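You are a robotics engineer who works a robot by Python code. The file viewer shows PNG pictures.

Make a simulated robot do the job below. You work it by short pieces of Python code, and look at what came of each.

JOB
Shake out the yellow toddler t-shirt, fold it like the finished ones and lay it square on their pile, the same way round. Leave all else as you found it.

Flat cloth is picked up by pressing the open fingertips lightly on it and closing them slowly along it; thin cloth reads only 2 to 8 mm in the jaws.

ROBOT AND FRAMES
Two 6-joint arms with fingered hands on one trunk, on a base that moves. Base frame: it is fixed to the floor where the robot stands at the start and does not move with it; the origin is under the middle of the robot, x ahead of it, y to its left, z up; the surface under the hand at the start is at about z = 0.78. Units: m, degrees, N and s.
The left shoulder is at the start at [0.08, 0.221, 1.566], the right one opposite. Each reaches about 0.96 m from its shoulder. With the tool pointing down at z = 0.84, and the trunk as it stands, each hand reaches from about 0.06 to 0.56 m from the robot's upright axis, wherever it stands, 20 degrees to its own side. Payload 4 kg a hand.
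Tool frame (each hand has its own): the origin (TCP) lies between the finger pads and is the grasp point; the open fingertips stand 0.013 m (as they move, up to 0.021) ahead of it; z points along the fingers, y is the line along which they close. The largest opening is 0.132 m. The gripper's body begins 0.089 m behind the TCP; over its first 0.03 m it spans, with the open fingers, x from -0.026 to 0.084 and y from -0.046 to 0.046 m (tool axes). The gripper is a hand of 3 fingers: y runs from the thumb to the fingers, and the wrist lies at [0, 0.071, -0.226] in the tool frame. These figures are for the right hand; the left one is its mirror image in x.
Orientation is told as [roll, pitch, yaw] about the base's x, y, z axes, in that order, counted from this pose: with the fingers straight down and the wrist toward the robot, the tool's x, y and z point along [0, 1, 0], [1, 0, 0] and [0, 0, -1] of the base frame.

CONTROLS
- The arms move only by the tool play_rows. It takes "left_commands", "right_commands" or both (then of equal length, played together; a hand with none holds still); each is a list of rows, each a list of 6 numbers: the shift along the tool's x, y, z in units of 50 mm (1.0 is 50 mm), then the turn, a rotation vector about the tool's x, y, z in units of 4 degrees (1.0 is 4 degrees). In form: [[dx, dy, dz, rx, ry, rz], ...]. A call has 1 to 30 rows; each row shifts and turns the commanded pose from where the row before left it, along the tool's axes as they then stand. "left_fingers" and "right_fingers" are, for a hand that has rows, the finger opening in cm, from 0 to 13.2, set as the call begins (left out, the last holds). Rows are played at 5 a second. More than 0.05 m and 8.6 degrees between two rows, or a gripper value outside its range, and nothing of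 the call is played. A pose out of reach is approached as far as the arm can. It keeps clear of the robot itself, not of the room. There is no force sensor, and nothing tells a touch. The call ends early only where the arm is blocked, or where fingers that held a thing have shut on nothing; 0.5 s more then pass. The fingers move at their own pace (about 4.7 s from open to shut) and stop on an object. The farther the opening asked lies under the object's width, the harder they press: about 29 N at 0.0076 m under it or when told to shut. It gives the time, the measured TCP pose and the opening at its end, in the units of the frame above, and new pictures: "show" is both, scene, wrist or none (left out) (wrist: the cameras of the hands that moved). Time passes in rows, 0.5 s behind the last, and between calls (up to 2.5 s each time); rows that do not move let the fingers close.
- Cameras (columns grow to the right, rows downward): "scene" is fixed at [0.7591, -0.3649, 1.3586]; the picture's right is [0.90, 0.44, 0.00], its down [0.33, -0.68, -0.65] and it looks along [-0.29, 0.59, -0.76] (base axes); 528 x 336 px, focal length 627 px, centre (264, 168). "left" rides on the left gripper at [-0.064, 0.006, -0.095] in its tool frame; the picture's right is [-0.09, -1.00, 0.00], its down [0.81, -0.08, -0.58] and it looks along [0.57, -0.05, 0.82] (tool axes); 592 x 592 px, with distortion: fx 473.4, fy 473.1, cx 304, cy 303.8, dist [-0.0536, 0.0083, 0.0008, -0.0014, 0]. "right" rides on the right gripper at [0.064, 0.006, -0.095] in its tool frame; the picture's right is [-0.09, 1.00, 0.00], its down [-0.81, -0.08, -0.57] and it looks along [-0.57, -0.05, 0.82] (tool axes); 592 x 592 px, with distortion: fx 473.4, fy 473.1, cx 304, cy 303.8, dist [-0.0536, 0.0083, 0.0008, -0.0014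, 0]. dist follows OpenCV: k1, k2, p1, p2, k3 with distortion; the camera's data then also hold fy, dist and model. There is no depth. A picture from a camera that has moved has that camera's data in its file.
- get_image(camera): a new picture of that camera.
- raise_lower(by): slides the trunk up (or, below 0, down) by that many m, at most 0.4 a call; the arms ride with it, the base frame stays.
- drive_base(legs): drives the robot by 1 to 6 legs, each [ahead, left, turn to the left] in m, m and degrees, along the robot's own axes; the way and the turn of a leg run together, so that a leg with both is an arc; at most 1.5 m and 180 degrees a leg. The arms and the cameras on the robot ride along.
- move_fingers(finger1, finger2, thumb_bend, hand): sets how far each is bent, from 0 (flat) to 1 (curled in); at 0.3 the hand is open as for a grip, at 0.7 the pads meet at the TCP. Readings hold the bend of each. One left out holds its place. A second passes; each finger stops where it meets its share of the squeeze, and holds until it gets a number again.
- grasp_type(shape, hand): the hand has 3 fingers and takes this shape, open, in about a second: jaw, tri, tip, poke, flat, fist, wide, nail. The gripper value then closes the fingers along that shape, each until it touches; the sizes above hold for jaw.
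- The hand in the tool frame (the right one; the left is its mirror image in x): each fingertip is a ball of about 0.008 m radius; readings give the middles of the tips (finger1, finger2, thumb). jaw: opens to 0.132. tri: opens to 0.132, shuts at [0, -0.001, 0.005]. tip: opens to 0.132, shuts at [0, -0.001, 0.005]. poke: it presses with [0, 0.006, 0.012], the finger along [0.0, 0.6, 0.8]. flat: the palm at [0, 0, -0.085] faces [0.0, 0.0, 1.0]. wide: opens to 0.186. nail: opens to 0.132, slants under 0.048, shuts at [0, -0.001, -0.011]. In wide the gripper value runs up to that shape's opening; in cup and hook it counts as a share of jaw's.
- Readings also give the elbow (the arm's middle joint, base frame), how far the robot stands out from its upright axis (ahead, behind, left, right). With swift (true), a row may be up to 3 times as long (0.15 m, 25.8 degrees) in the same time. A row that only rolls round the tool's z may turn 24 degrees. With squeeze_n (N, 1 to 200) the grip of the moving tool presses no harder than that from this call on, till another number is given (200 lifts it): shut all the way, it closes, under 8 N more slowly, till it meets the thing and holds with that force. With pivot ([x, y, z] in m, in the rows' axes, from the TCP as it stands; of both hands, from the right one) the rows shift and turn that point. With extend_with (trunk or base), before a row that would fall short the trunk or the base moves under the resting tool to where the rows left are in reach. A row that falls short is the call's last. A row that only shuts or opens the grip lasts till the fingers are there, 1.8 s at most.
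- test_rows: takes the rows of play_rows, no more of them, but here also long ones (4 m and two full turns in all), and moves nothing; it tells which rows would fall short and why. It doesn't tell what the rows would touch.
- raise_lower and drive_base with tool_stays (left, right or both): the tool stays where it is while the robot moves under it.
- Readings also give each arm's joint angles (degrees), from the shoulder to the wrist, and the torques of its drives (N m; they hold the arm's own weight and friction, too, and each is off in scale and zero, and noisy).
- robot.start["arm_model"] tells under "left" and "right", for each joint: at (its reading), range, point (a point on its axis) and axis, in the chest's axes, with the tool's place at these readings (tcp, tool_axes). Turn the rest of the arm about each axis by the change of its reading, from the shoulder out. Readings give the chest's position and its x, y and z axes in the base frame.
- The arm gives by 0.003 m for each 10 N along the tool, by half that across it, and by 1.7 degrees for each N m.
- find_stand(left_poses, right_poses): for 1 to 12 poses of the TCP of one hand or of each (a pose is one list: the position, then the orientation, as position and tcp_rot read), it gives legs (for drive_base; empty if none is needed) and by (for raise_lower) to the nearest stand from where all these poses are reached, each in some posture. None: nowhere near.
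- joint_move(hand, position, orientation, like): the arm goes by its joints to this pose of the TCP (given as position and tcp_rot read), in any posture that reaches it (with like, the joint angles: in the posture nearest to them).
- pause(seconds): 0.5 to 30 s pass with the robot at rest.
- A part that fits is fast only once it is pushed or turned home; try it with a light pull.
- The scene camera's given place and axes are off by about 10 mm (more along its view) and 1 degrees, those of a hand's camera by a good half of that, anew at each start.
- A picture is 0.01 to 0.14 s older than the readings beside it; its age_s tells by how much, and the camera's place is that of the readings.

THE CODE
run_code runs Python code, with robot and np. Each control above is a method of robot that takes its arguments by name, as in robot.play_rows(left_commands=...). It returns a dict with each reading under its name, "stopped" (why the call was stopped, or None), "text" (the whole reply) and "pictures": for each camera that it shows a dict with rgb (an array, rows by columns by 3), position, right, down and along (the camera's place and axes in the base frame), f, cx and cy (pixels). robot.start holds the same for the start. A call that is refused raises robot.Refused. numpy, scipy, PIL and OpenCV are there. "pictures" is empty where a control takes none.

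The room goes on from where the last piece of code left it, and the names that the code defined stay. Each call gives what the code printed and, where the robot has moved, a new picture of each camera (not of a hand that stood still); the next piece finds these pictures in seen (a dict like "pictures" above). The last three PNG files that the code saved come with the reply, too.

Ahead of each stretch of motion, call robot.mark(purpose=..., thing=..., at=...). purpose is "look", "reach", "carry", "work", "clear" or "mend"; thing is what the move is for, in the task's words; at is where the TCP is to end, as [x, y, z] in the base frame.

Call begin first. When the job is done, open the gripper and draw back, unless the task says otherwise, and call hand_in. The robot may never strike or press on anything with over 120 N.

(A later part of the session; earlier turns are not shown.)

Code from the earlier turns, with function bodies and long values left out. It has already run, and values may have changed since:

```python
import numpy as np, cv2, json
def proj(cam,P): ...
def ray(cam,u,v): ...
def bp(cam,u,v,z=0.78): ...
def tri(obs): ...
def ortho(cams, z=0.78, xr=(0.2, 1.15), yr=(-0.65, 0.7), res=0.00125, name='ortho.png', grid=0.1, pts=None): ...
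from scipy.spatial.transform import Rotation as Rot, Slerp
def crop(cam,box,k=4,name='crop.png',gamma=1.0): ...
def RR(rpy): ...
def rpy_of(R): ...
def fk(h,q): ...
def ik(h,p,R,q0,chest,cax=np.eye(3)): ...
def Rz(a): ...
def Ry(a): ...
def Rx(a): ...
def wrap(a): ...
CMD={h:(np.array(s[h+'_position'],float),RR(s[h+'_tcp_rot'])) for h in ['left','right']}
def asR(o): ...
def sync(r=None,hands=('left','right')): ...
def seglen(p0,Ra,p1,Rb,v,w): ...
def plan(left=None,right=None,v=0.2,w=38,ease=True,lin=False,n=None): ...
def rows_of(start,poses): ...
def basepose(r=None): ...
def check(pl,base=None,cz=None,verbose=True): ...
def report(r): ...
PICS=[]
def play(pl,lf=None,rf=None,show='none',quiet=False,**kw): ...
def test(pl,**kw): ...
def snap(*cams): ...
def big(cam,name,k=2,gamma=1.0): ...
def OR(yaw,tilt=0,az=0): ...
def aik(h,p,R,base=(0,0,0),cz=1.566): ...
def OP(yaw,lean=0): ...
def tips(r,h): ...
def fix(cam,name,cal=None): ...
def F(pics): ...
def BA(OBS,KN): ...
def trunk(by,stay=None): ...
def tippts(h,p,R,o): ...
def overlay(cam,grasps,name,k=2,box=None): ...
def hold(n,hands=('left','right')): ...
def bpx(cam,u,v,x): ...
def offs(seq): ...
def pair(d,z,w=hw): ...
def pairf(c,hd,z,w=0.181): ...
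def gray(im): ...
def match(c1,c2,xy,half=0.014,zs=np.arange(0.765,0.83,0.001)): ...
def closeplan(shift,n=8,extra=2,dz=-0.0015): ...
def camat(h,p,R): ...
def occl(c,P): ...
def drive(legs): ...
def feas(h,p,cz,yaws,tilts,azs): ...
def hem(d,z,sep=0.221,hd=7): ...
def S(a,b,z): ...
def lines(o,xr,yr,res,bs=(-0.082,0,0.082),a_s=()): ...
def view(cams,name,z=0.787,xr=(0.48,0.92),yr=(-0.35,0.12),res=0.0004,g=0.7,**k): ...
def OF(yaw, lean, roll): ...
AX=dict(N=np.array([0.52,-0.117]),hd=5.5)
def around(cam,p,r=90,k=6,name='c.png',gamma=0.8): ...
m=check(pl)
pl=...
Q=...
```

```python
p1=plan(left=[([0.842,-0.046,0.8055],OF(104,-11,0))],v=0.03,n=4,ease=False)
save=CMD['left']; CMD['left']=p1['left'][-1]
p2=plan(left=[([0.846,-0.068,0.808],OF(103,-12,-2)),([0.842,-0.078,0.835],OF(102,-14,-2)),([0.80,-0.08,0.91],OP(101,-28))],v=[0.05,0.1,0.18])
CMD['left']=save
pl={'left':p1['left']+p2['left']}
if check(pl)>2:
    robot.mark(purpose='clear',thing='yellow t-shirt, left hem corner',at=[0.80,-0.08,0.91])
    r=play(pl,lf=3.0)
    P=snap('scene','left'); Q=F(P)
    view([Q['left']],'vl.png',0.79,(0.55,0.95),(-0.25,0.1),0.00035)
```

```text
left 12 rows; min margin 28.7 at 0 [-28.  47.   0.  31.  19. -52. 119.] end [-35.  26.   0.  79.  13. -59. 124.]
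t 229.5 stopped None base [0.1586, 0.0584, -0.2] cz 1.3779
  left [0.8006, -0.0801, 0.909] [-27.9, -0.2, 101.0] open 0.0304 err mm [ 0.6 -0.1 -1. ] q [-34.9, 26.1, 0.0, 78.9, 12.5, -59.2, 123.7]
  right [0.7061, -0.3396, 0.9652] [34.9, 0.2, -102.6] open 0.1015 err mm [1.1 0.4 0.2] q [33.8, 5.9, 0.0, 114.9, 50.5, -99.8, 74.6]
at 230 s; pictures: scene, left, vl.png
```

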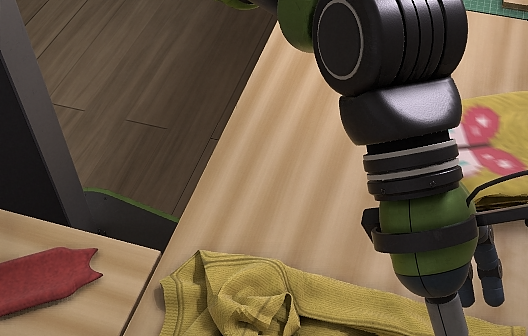

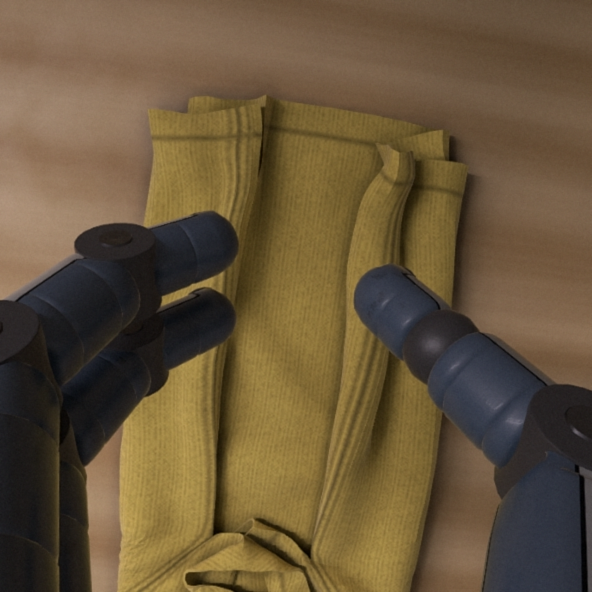

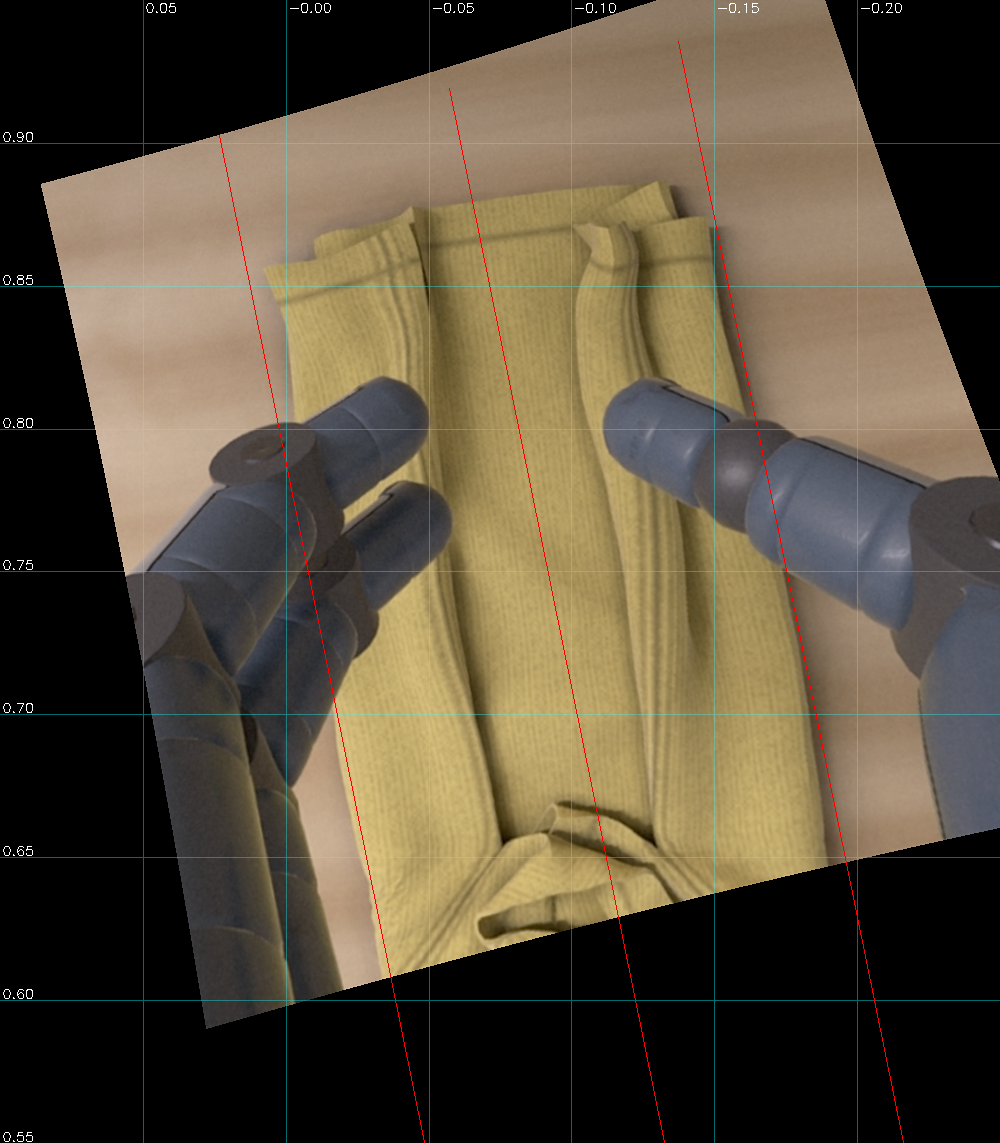

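```python
pl=plan(left=[([0.66,-0.062,0.875],OP(95,-12)),([0.615,-0.058,0.84],OF(92,-3,-12))],v=0.18)
if check(pl)>2:
    robot.mark(purpose='reach',thing='yellow t-shirt, standing left cuff',at=[0.615,-0.058,0.797])
    r=play(pl,lf=0.5)
    P=snap('scene','left'); Q=F(P)
    overlay(Q['left'],[('left',np.array([0.615,-0.058,0.80]),OF(92,-3,-12),0.005),('left',np.array([0.615,-0.105,0.80]),OF(92,-3,-3),0.095)],'ov.png',2)
    around(Q['scene'],[0.60,-0.08,0.81],110,5,'c3.png')
    print(tips(r,'left'))
```

```text
left 7 rows; min margin 41.4 at 4 [-36.  11.   0.  97.  26. -74. 127.] end [-32.   6.   0.  97.  41. -70. 120.]
t 231.5 stopped None base [0.1586, 0.0584, -0.2] cz 1.3779
  left [0.6156, -0.0591, 0.8398] [-5.0, 11.7, 91.9] open 0.0046 err mm [ 0.6 -1.1 -0.2] q [-32.3, 5.5, 0.0, 97.1, 40.7, -69.4, 119.8]
  right [0.7058, -0.3396, 0.9653] [34.9, 0.2, -102.6] open 0.1015 err mm [0.8 0.4 0.3] q [33.8, 6.0, 0.0, 114.8, 50.5, -99.7, 74.5]
c3.png (138, 177, 358, 336)
[[ 0.62736097 -0.04920587  0.83388934]
 [ 0.6040279  -0.05114195  0.83173303]
 [ 0.6169024  -0.07124499  0.83768744]]
at 232 s; pictures: scene, left, ov.png, c3.png
```

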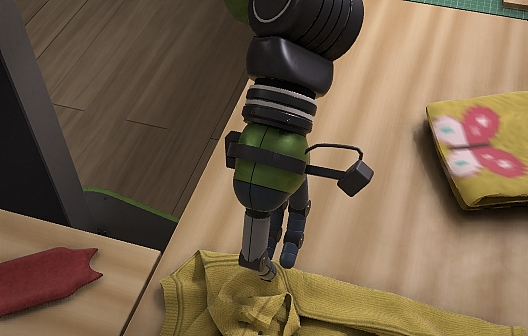

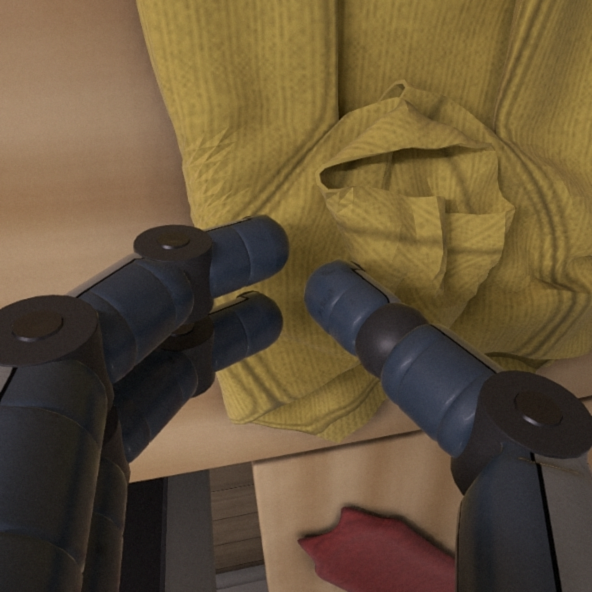

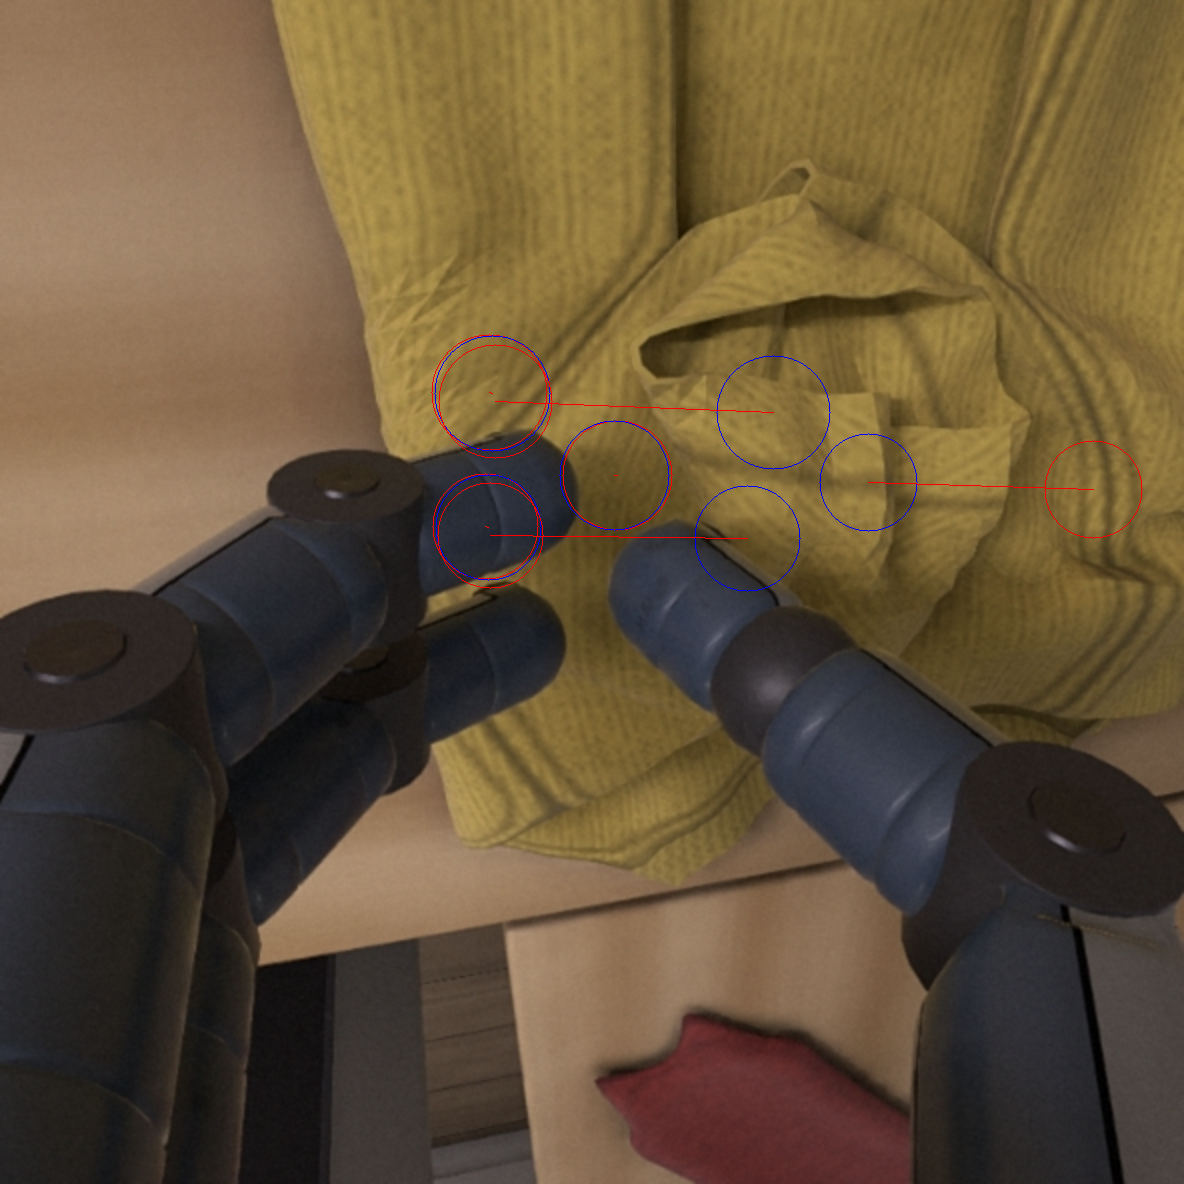

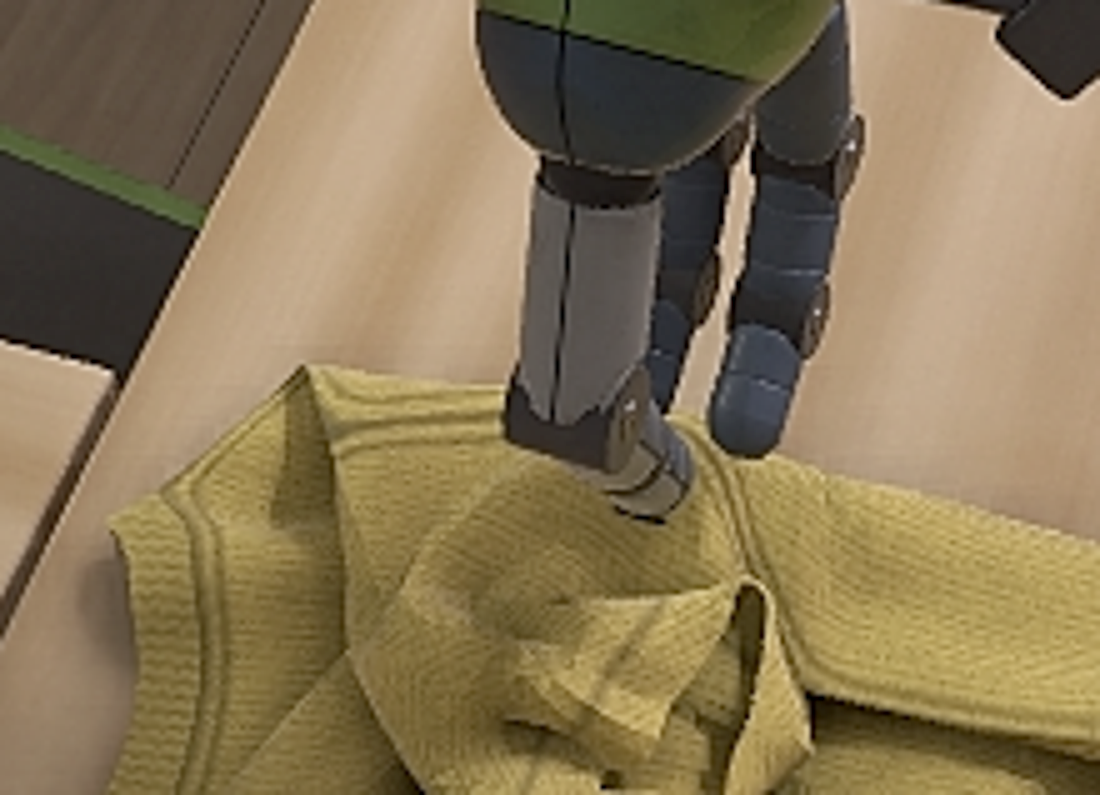

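```python
def OX(yaw,lean,roll):
    u=np.array([np.cos(np.radians(yaw-90)),np.sin(np.radians(yaw-90)),0])
    return Rot.from_rotvec(u*np.radians(roll)).as_matrix()@OP(yaw,lean)
def pinpose(fc,yaw,o,dz):
    R=OX(yaw,0,-np.degrees(np.arcsin(dz/(o+0.017))))
    return np.array(fc)-R@np.array([0,o/2+0.008,0.005]),R
fc=[0.617,-0.049,0.7925]
p0,R0_=pinpose(fc,92,0.005,0.0045)
pl=plan(left=[(p0,R0_)],v=0.08)
N=16
st={'left':[pinpose(fc,92,0.005+0.09*(i+1)/N,0.005) for i in range(N)]}
print(p0,st['left'][-1][0], tippts('left',*st['left'][-1],0.095))
if check(pl)>2 and check(st)>2:
    robot.mark(purpose='work',thing='yellow t-shirt, smooth the left cuff flat',at=list(st['left'][-1][0]))
    r=play(pl,quiet=True)
    r=play(st,lf=9.5)
    P=snap('scene','left'); Q=F(P)
    around(Q['scene'],[0.60,-0.08,0.81],110,5,'c3.png')
```

```text
[ 0.617323   -0.05824963  0.79954201] [ 0.6189272  -0.10418781  0.79997269] [[ 0.60500731 -0.04941879  0.7925    ]
 [ 0.62899269 -0.04858121  0.7925    ]
 [ 0.6208692  -0.15979948  0.79795486]]
left 4 rows; min margin 45.3 at 0 [-32.   6.   0.  96.  42. -70. 119.] end [-30.   8.   0.  88.  45. -69. 116.]
left 16 rows; min margin 45.0 at 4 [-34.  11.   0.  85.  38. -70. 122.] end [-39.  16.   0.  80.  33. -69. 126.]
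t 236.5 stopped None base [0.1586, 0.0584, -0.2] cz 1.3779
  left [0.6195, -0.1042, 0.7998] [0.0, 2.5, 92.3] open 0.0397 err mm [ 0.6 -0.  -0.2] q [-38.7, 15.6, 0.0, 80.1, 33.3, -68.2, 126.1]
  right [0.7057, -0.3395, 0.9655] [34.9, 0.2, -102.6] open 0.1015 err mm [0.7 0.5 0.5] q [33.8, 5.9, 0.0, 114.9, 50.4, -99.8, 74.5]
c3.png (138, 177, 358, 336)
at 237 s; pictures: scene, left, c3.png
```

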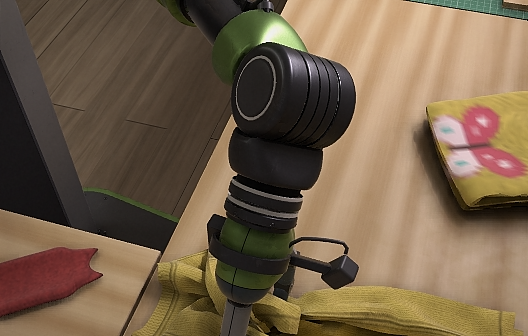

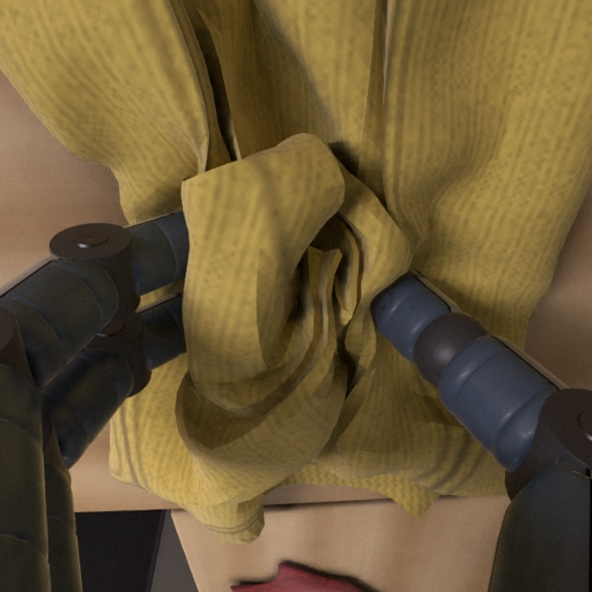

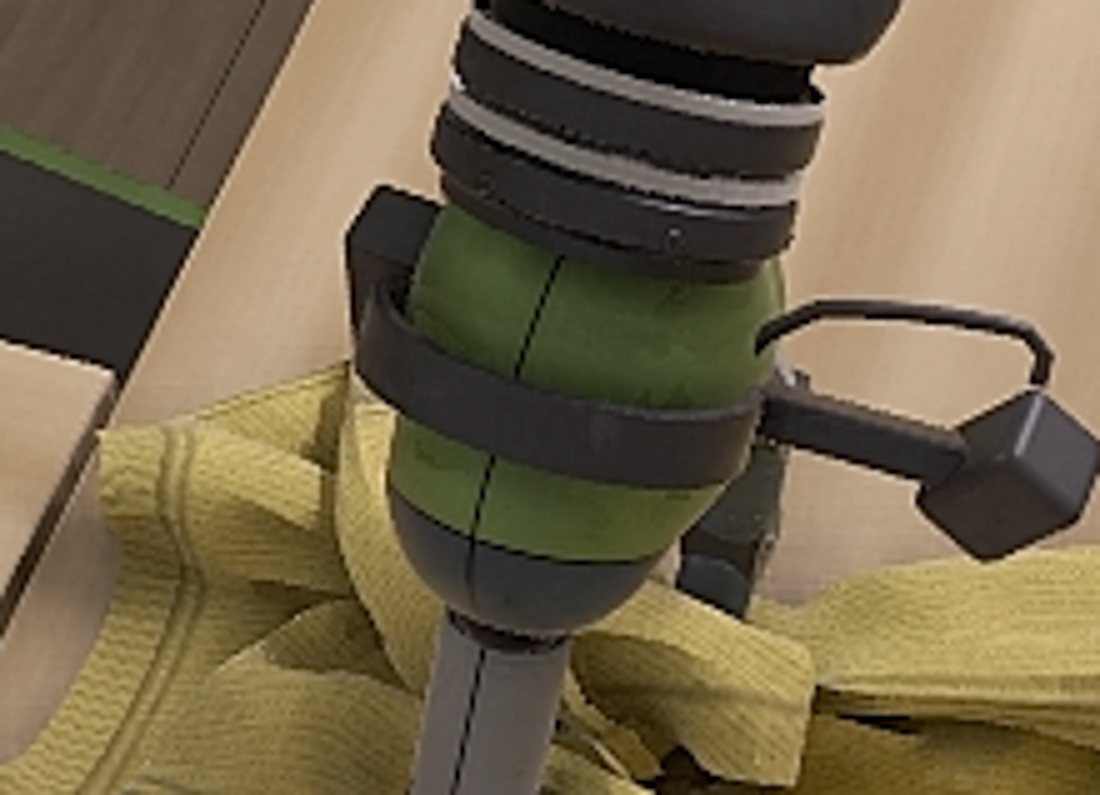

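```python
print(r['text'])
print(tips(r,'left'))
view([Q['left']],'vl.png',0.79,(0.48,0.75),(-0.25,0.02),0.00025)
view([Q['scene']],'vs.png',0.79,(0.48,0.9),(-0.25,0.1),0.0004)
```

```text
t: 236.5
left_position: [0.6195, -0.1042, 0.7998]
left_tcp_rot: [0.0, 2.5, 92.3]
left_opening: 0.0397
left_shape: jaw
left_bend: [0.58, 0.58, 0.59]
left_fingertips: [[-0.0122, 0.0282, 0.0041], [0.0124, 0.028, 0.0047], [0.0002, -0.0268, 0.0039]]
left_joint angles: [-38.7, 15.6, 0.0, 80.1, 33.3, -68.2, 126.1]
left_joint torques: [-2.04, 19.74, 0.6, 6.65, 0.17, 0.41, -0.1]
left_elbow: [0.346, 0.193, 1.027]
right_position: [0.7057, -0.3395, 0.9655]
right_tcp_rot: [34.9, 0.2, -102.6]
right_opening: 0.1015
right_shape: jaw
right_bend: [0.4, 0.4, 0.39]
right_fingertips: [[0.0116, 0.0576, 0.0056], [-0.0114, 0.0583, 0.006], [0.0001, -0.0593, 0.0051]]
right_joint angles: [33.8, 5.9, 0.0, 114.9, 50.4, -99.8, 74.5]
right_joint torques: [-0.11, 10.65, -0.94, 7.46, 0.55, 0.35, -0.17]
right_elbow: [0.302, -0.205, 1.009]
left joints allow a turn about the tool's z of: [90.0, -30.0]
trunk travel left (down, up): [-0.631, 0.209]
robot x, y, heading: [0.1586, 0.0584, -0.2]
stands out: [0.58, 0.29, 0.32, 0.5]
chest position: [0.1614, 0.0569, 1.3779]
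chest axes: [[1.0, -0.0016, -0.0019], [0.0016, 1.0, 0.0011], [0.0019, -0.0011, 1.0]]
[[ 0.63056671 -0.07573862  0.79447384]
 [ 0.6059956  -0.07695167  0.79388313]
 [ 0.6203815  -0.13113093  0.79707271]]
at 237 s; pictures: vl.png, vs.png
```

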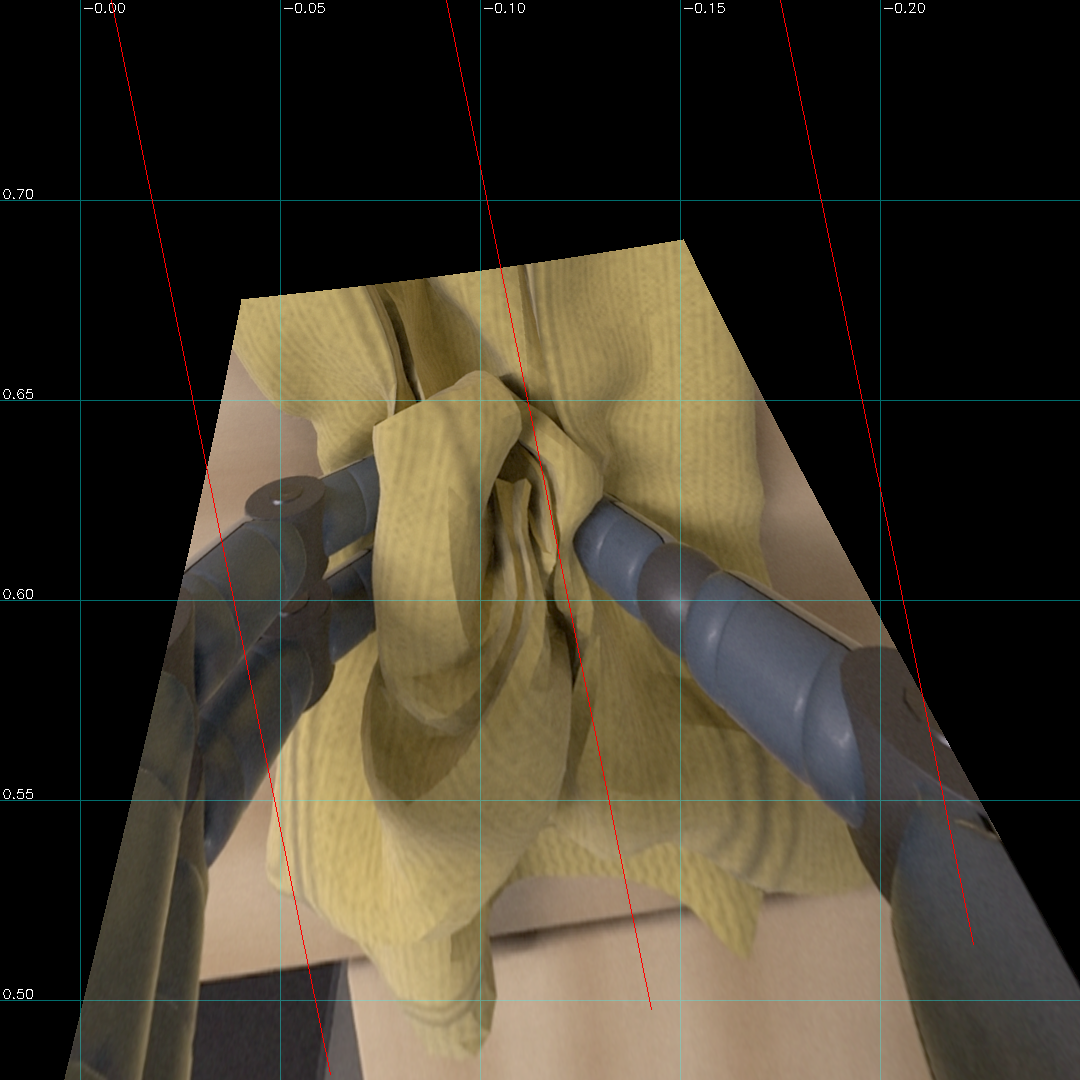

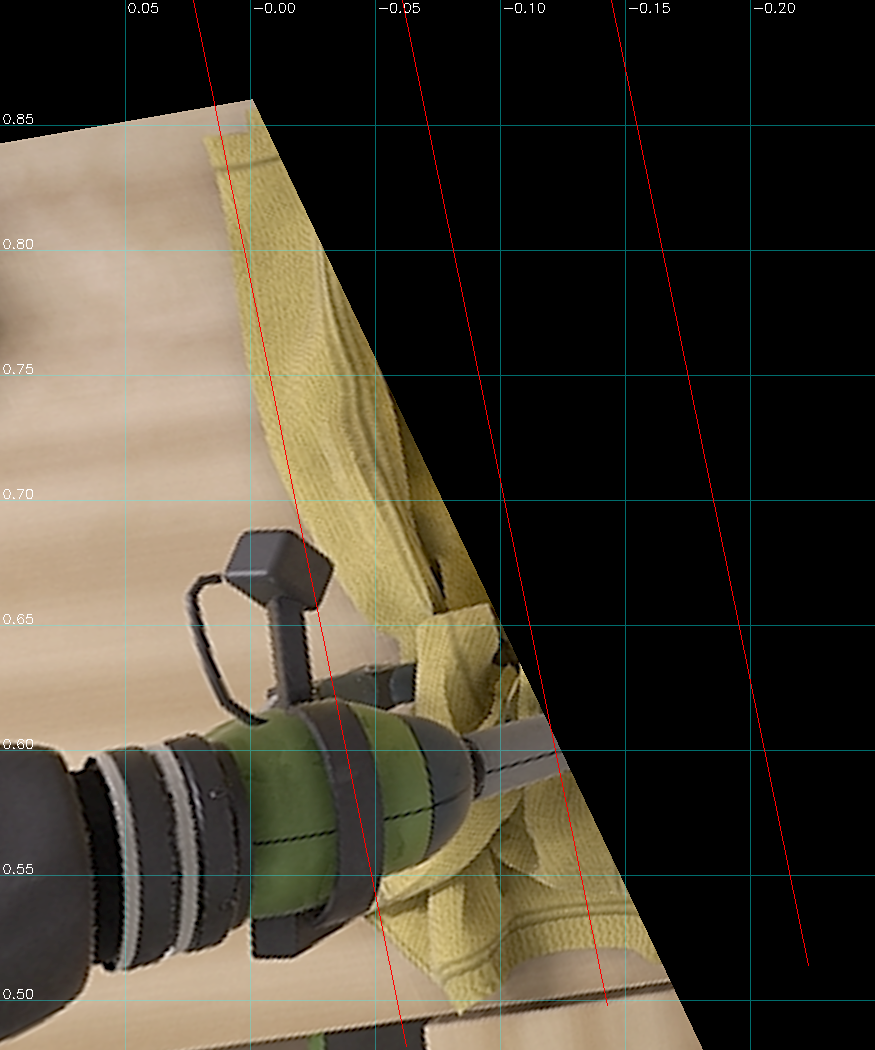

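```python
robot.mark(purpose='mend',thing='yellow t-shirt, spread the bunched chest part back',at=[0.619,-0.104,0.80])
r=play(hold(5,('left',)),lf=9.0)
print(r['left_bend'],r['left_fingertips'])
P=snap('scene','left'); Q=F(P)
```

```text
t 238.8 stopped None base [0.1586, 0.0584, -0.2] cz 1.3779
  left [0.6194, -0.1044, 0.8] [0.0, 2.4, 92.3] open 0.0568 err mm [ 0.5 -0.2  0. ] q [-38.8, 15.7, 0.0, 80.0, 33.1, -68.4, 126.2]
  right [0.7057, -0.3395, 0.9655] [34.9, 0.2, -102.6] open 0.1015 err mm [0.7 0.5 0.5] q [33.8, 5.9, 0.0, 114.9, 50.5, -99.8, 74.5]
[0.52, 0.52, 0.53] [[-0.0122, 0.0366, 0.0045], [0.0115, 0.038, 0.0053], [0.0004, -0.0356, 0.0037]]
at 239 s; pictures: scene, left
```

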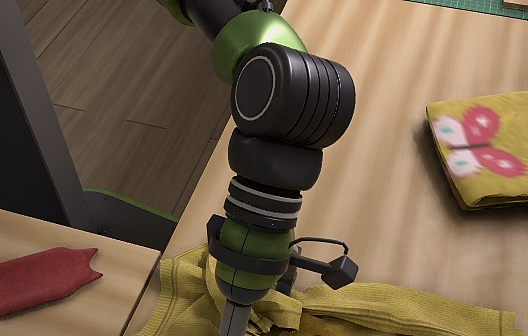

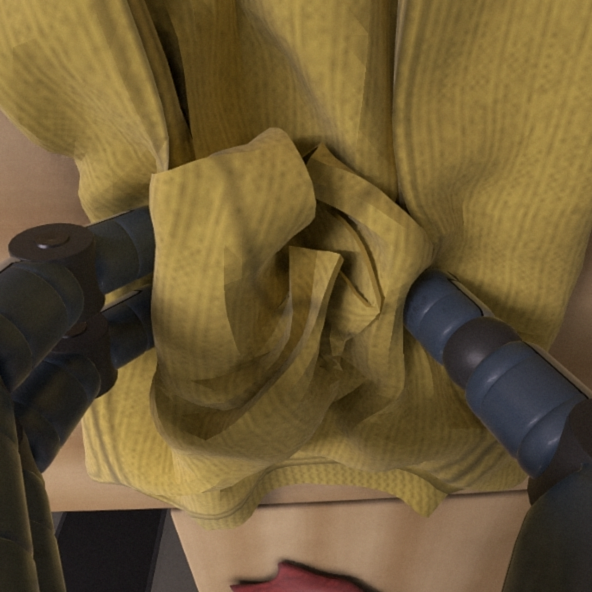

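```python
r=play(hold(10,('left',)),lf=9.0)
print(r['left_bend'],r['left_fingertips'])
P=snap('scene','left'); Q=F(P)
view([Q['left']],'vl.png',0.79,(0.48,0.75),(-0.25,0.02),0.00025)
```

```text
t 241.0 stopped None base [0.1586, 0.0584, -0.2] cz 1.3779
  left [0.6194, -0.1044, 0.8] [0.0, 2.4, 92.3] open 0.0563 err mm [ 0.5 -0.2  0. ] q [-38.8, 15.7, 0.0, 80.0, 33.1, -68.4, 126.2]
  right [0.7057, -0.3395, 0.9654] [34.9, 0.2, -102.6] open 0.1015 err mm [0.7 0.5 0.4] q [33.8, 5.9, 0.0, 114.9, 50.5, -99.8, 74.5]
[0.53, 0.52, 0.53] [[-0.0122, 0.0366, 0.0045], [0.0115, 0.038, 0.0053], [0.0004, -0.0356, 0.0037]]
at 241 s; pictures: scene, vl.png
```

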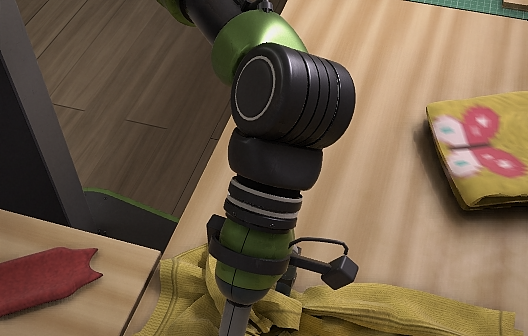

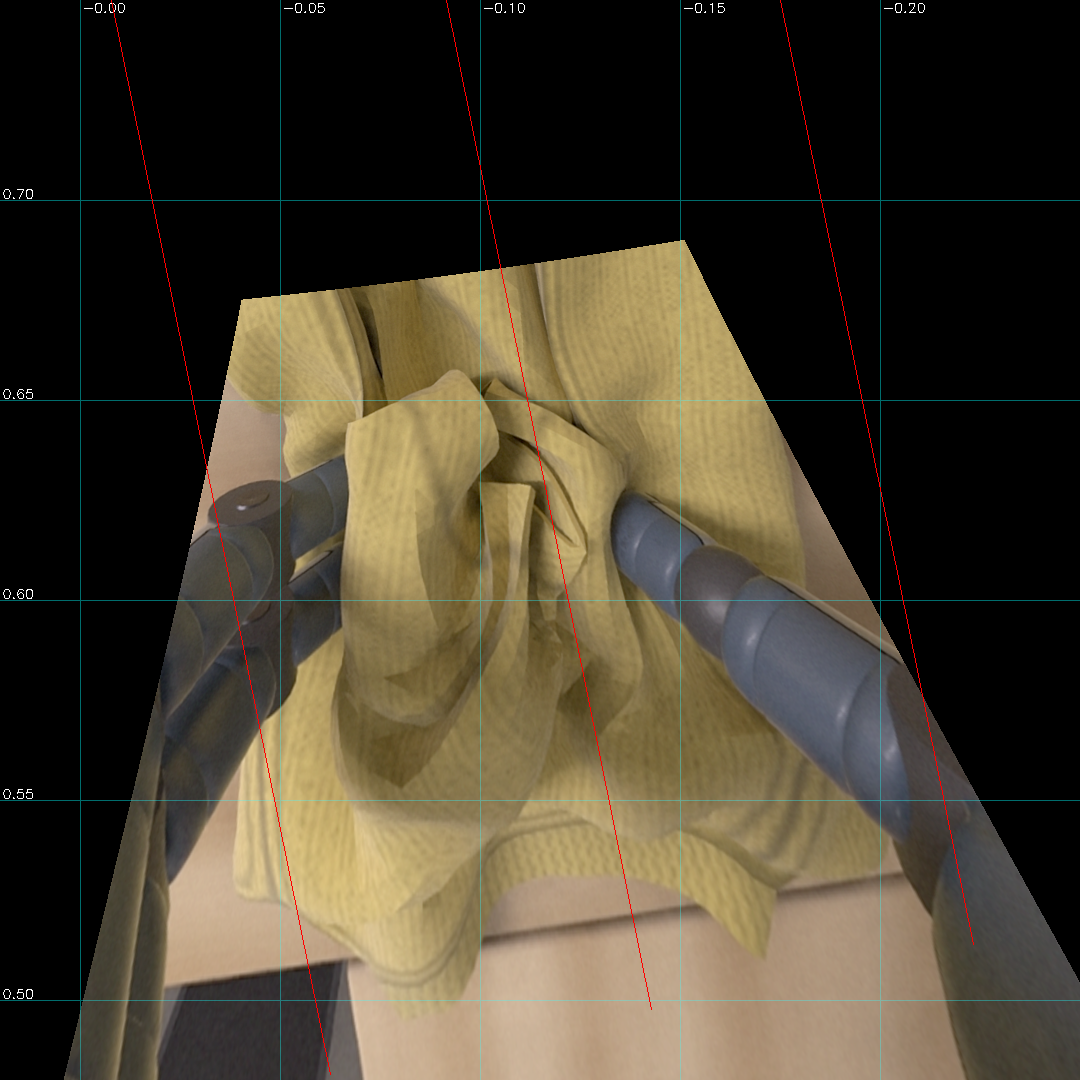

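```python
p,R=CMD['left']
pl={'left':[(p+[0,0,0.0015],R)]*5}
r=play(pl,lf=9.4)
print(r['left_bend'],r['left_fingertips'])
P=snap('scene','left'); Q=F(P)
view([Q['left']],'vl.png',0.79,(0.48,0.75),(-0.25,0.02),0.00025)
```

```text
t 243.0 stopped None base [0.1586, 0.0584, -0.2] cz 1.3779
  left [0.6189, -0.1048, 0.8012] [0.1, 2.4, 92.3] open 0.0937 err mm [-0.  -0.6 -0.3] q [-38.8, 15.6, 0.0, 80.3, 33.1, -68.5, 126.4]
  right [0.7058, -0.3395, 0.9654] [34.9, 0.2, -102.6] open 0.1015 err mm [0.8 0.5 0.4] q [33.8, 5.9, 0.0, 114.9, 50.4, -99.8, 74.6]
[0.4, 0.41, 0.42] [[-0.0124, 0.0564, 0.0049], [0.012, 0.0562, 0.005], [-0.0002, -0.0555, 0.0044]]
at 243 s; pictures: scene, left, vl.png
```

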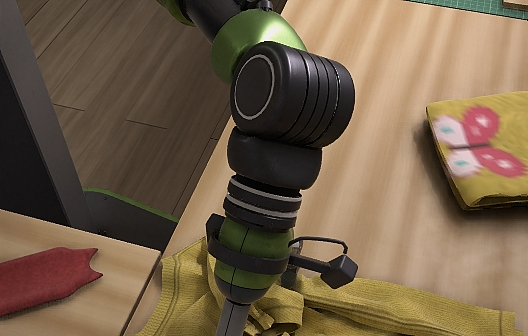

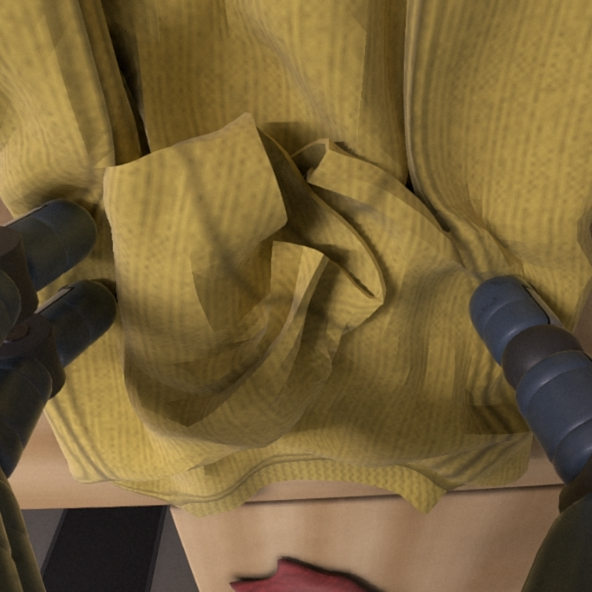

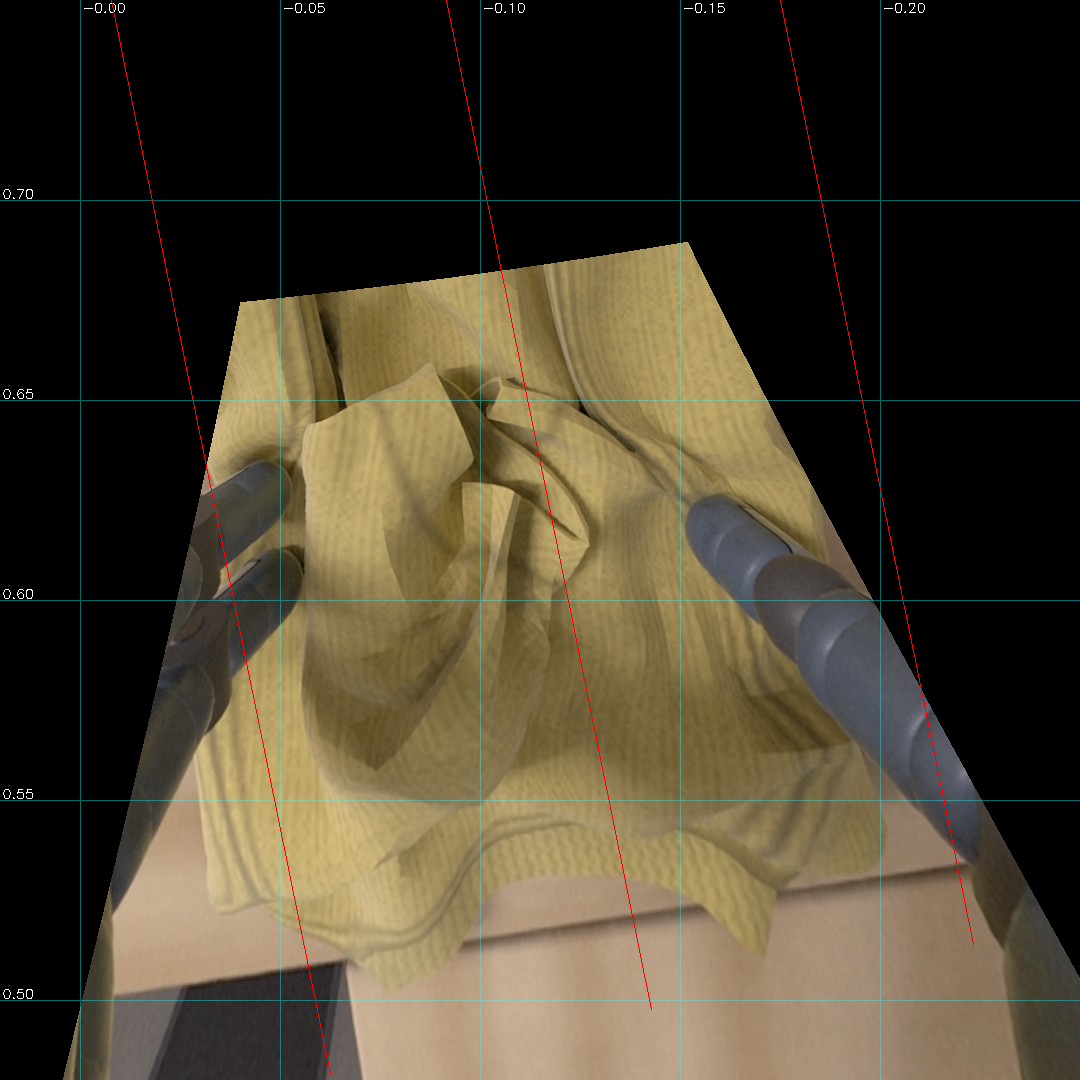

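```python
pl=plan(left=[([0.619,-0.105,0.84],OP(92,-2)),([0.615,-0.095,0.93],OP(94,-25))],v=[0.1,0.2])
if check(pl)>2:
    robot.mark(purpose='clear',thing='yellow t-shirt',at=[0.615,-0.095,0.93])
    r=play(pl)
    P=snap('scene','left','right'); Q=F(P)
    view([Q['left']],'vl.png',0.79,(0.48,0.80),(-0.26,0.04),0.0003)
    around(Q['scene'],[0.60,-0.08,0.81],110,5,'c3.png')
```

```text
left 6 rows; min margin 38.0 at 5 [-48.   9.   0. 109.   8. -72. 134.] end [-48.   9.   0. 109.   8. -72. 134.]
t 244.9 stopped None base [0.1586, 0.0584, -0.2] cz 1.3779
  left [0.6151, -0.0958, 0.9299] [-24.9, 0.0, 94.1] open 0.0928 err mm [ 0.1 -0.8 -0.1] q [-48.4, 8.4, 0.0, 108.8, 8.0, -71.8, 134.1]
  right [0.7059, -0.3396, 0.9653] [34.9, 0.2, -102.6] open 0.1015 err mm [0.9 0.4 0.3] q [33.8, 6.0, 0.0, 114.8, 50.4, -99.7, 74.5]
c3.png (138, 177, 358, 336)
at 245 s; pictures: scene, left, vl.png, c3.png
```

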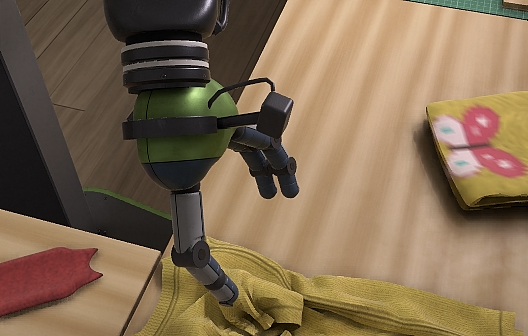

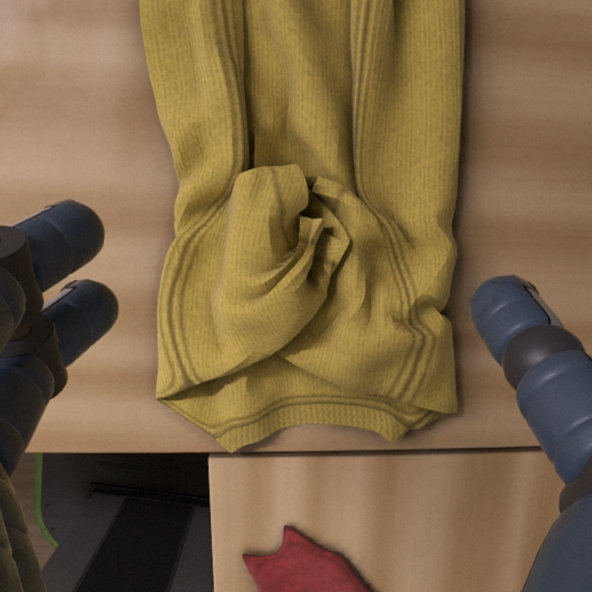

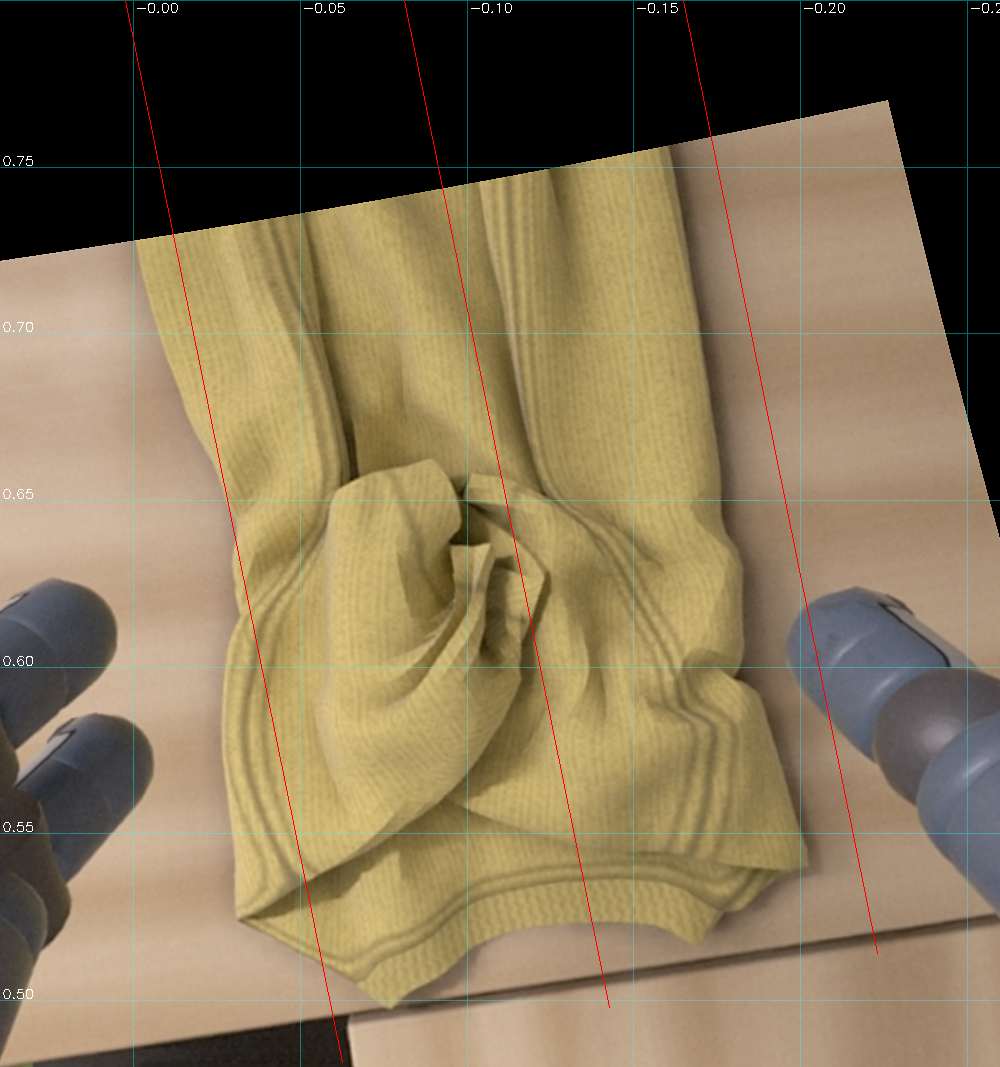

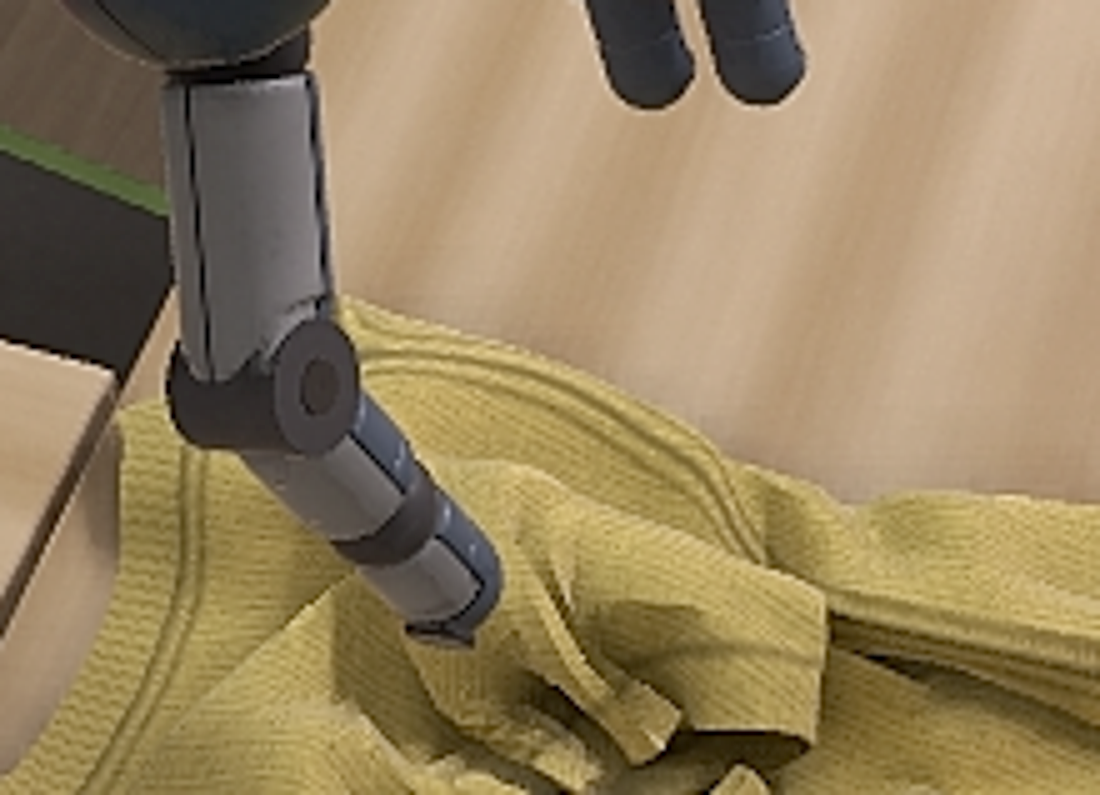

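```python
around(Q['left'],[0.61,-0.095,0.81],90,6,'c1.png')
for n,a,b in [('ridge',(320,220),(269,330)),('cuff up',(297,165),(300,326)),('left corner',(240,172),(303.6,296)),('ridge left',(300,218),(274,321))]:
    print(n,tri([(Q['left'],*a),(Q['scene'],*b)]))
```

```text
c1.png (202, 179, 382, 359)
ridge (array([ 0.63531861, -0.10574463,  0.79690682]), [array([0.2, 1.2]), array([0.7, 0.1])])
cuff up (array([ 0.6605664 , -0.08980957,  0.7982315 ]), [array([0.3, 0.9]), array([ 0.5, -0. ])])
left corner (array([ 0.65225962, -0.06298416,  0.80649217]), [array([0.1, 0.4]), array([0.2, 0. ])])
ridge left (array([ 0.635182  , -0.09525274,  0.79682737]), [array([0. , 0.2]), array([0.1, 0. ])])
at 245 s; pictures: c1.png
```

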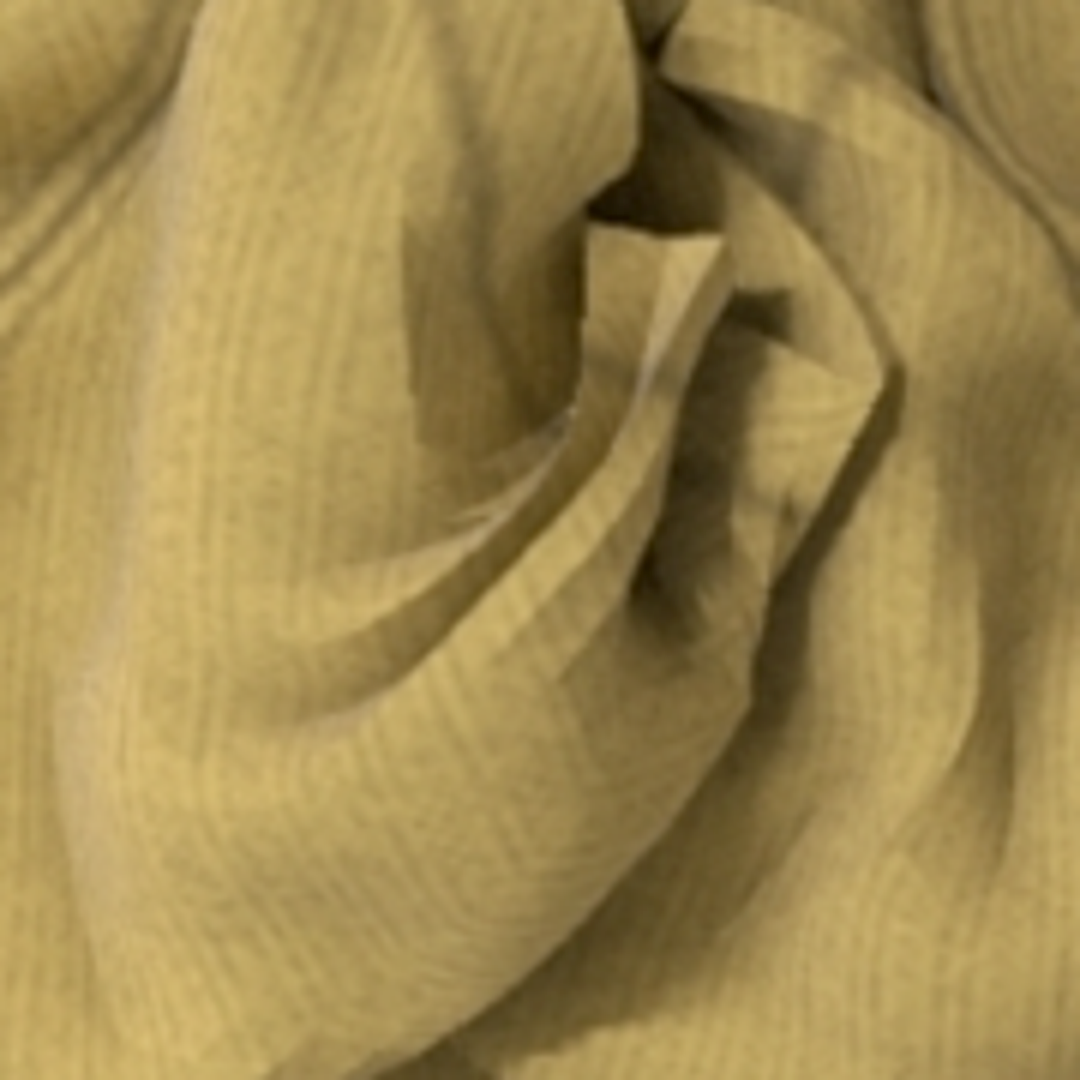

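```python
Qp={'left':None}
print(len(PICS), [list(p.keys()) for p in PICS[-4:]])
print('bend',tri([(Q['left'],216,300),(Q['scene'],242,270)]))
for z in (0.797,0.805,0.815):
    p=bp(Q['left'],320,220,z); print(z,np.round(p,3),np.round(proj(Q['scene'],p),0))
im=crop(Q['scene'],(200,250,330,336),9,'c3.png',0.8)
```

```text
59 [['scene', 'left'], ['scene', 'left'], ['scene', 'left'], ['scene', 'left', 'right']]
bend (array([ 0.58502816, -0.05937443,  0.80154382]), [array([0.4, 4.5]), array([2.3, 0.6])])
0.797 [ 0.636 -0.106  0.797] [270. 330.]
0.805 [ 0.636 -0.105  0.805] [271. 326.]
0.815 [ 0.636 -0.104  0.815] [271. 320.]
at 245 s; pictures: c3.png
```

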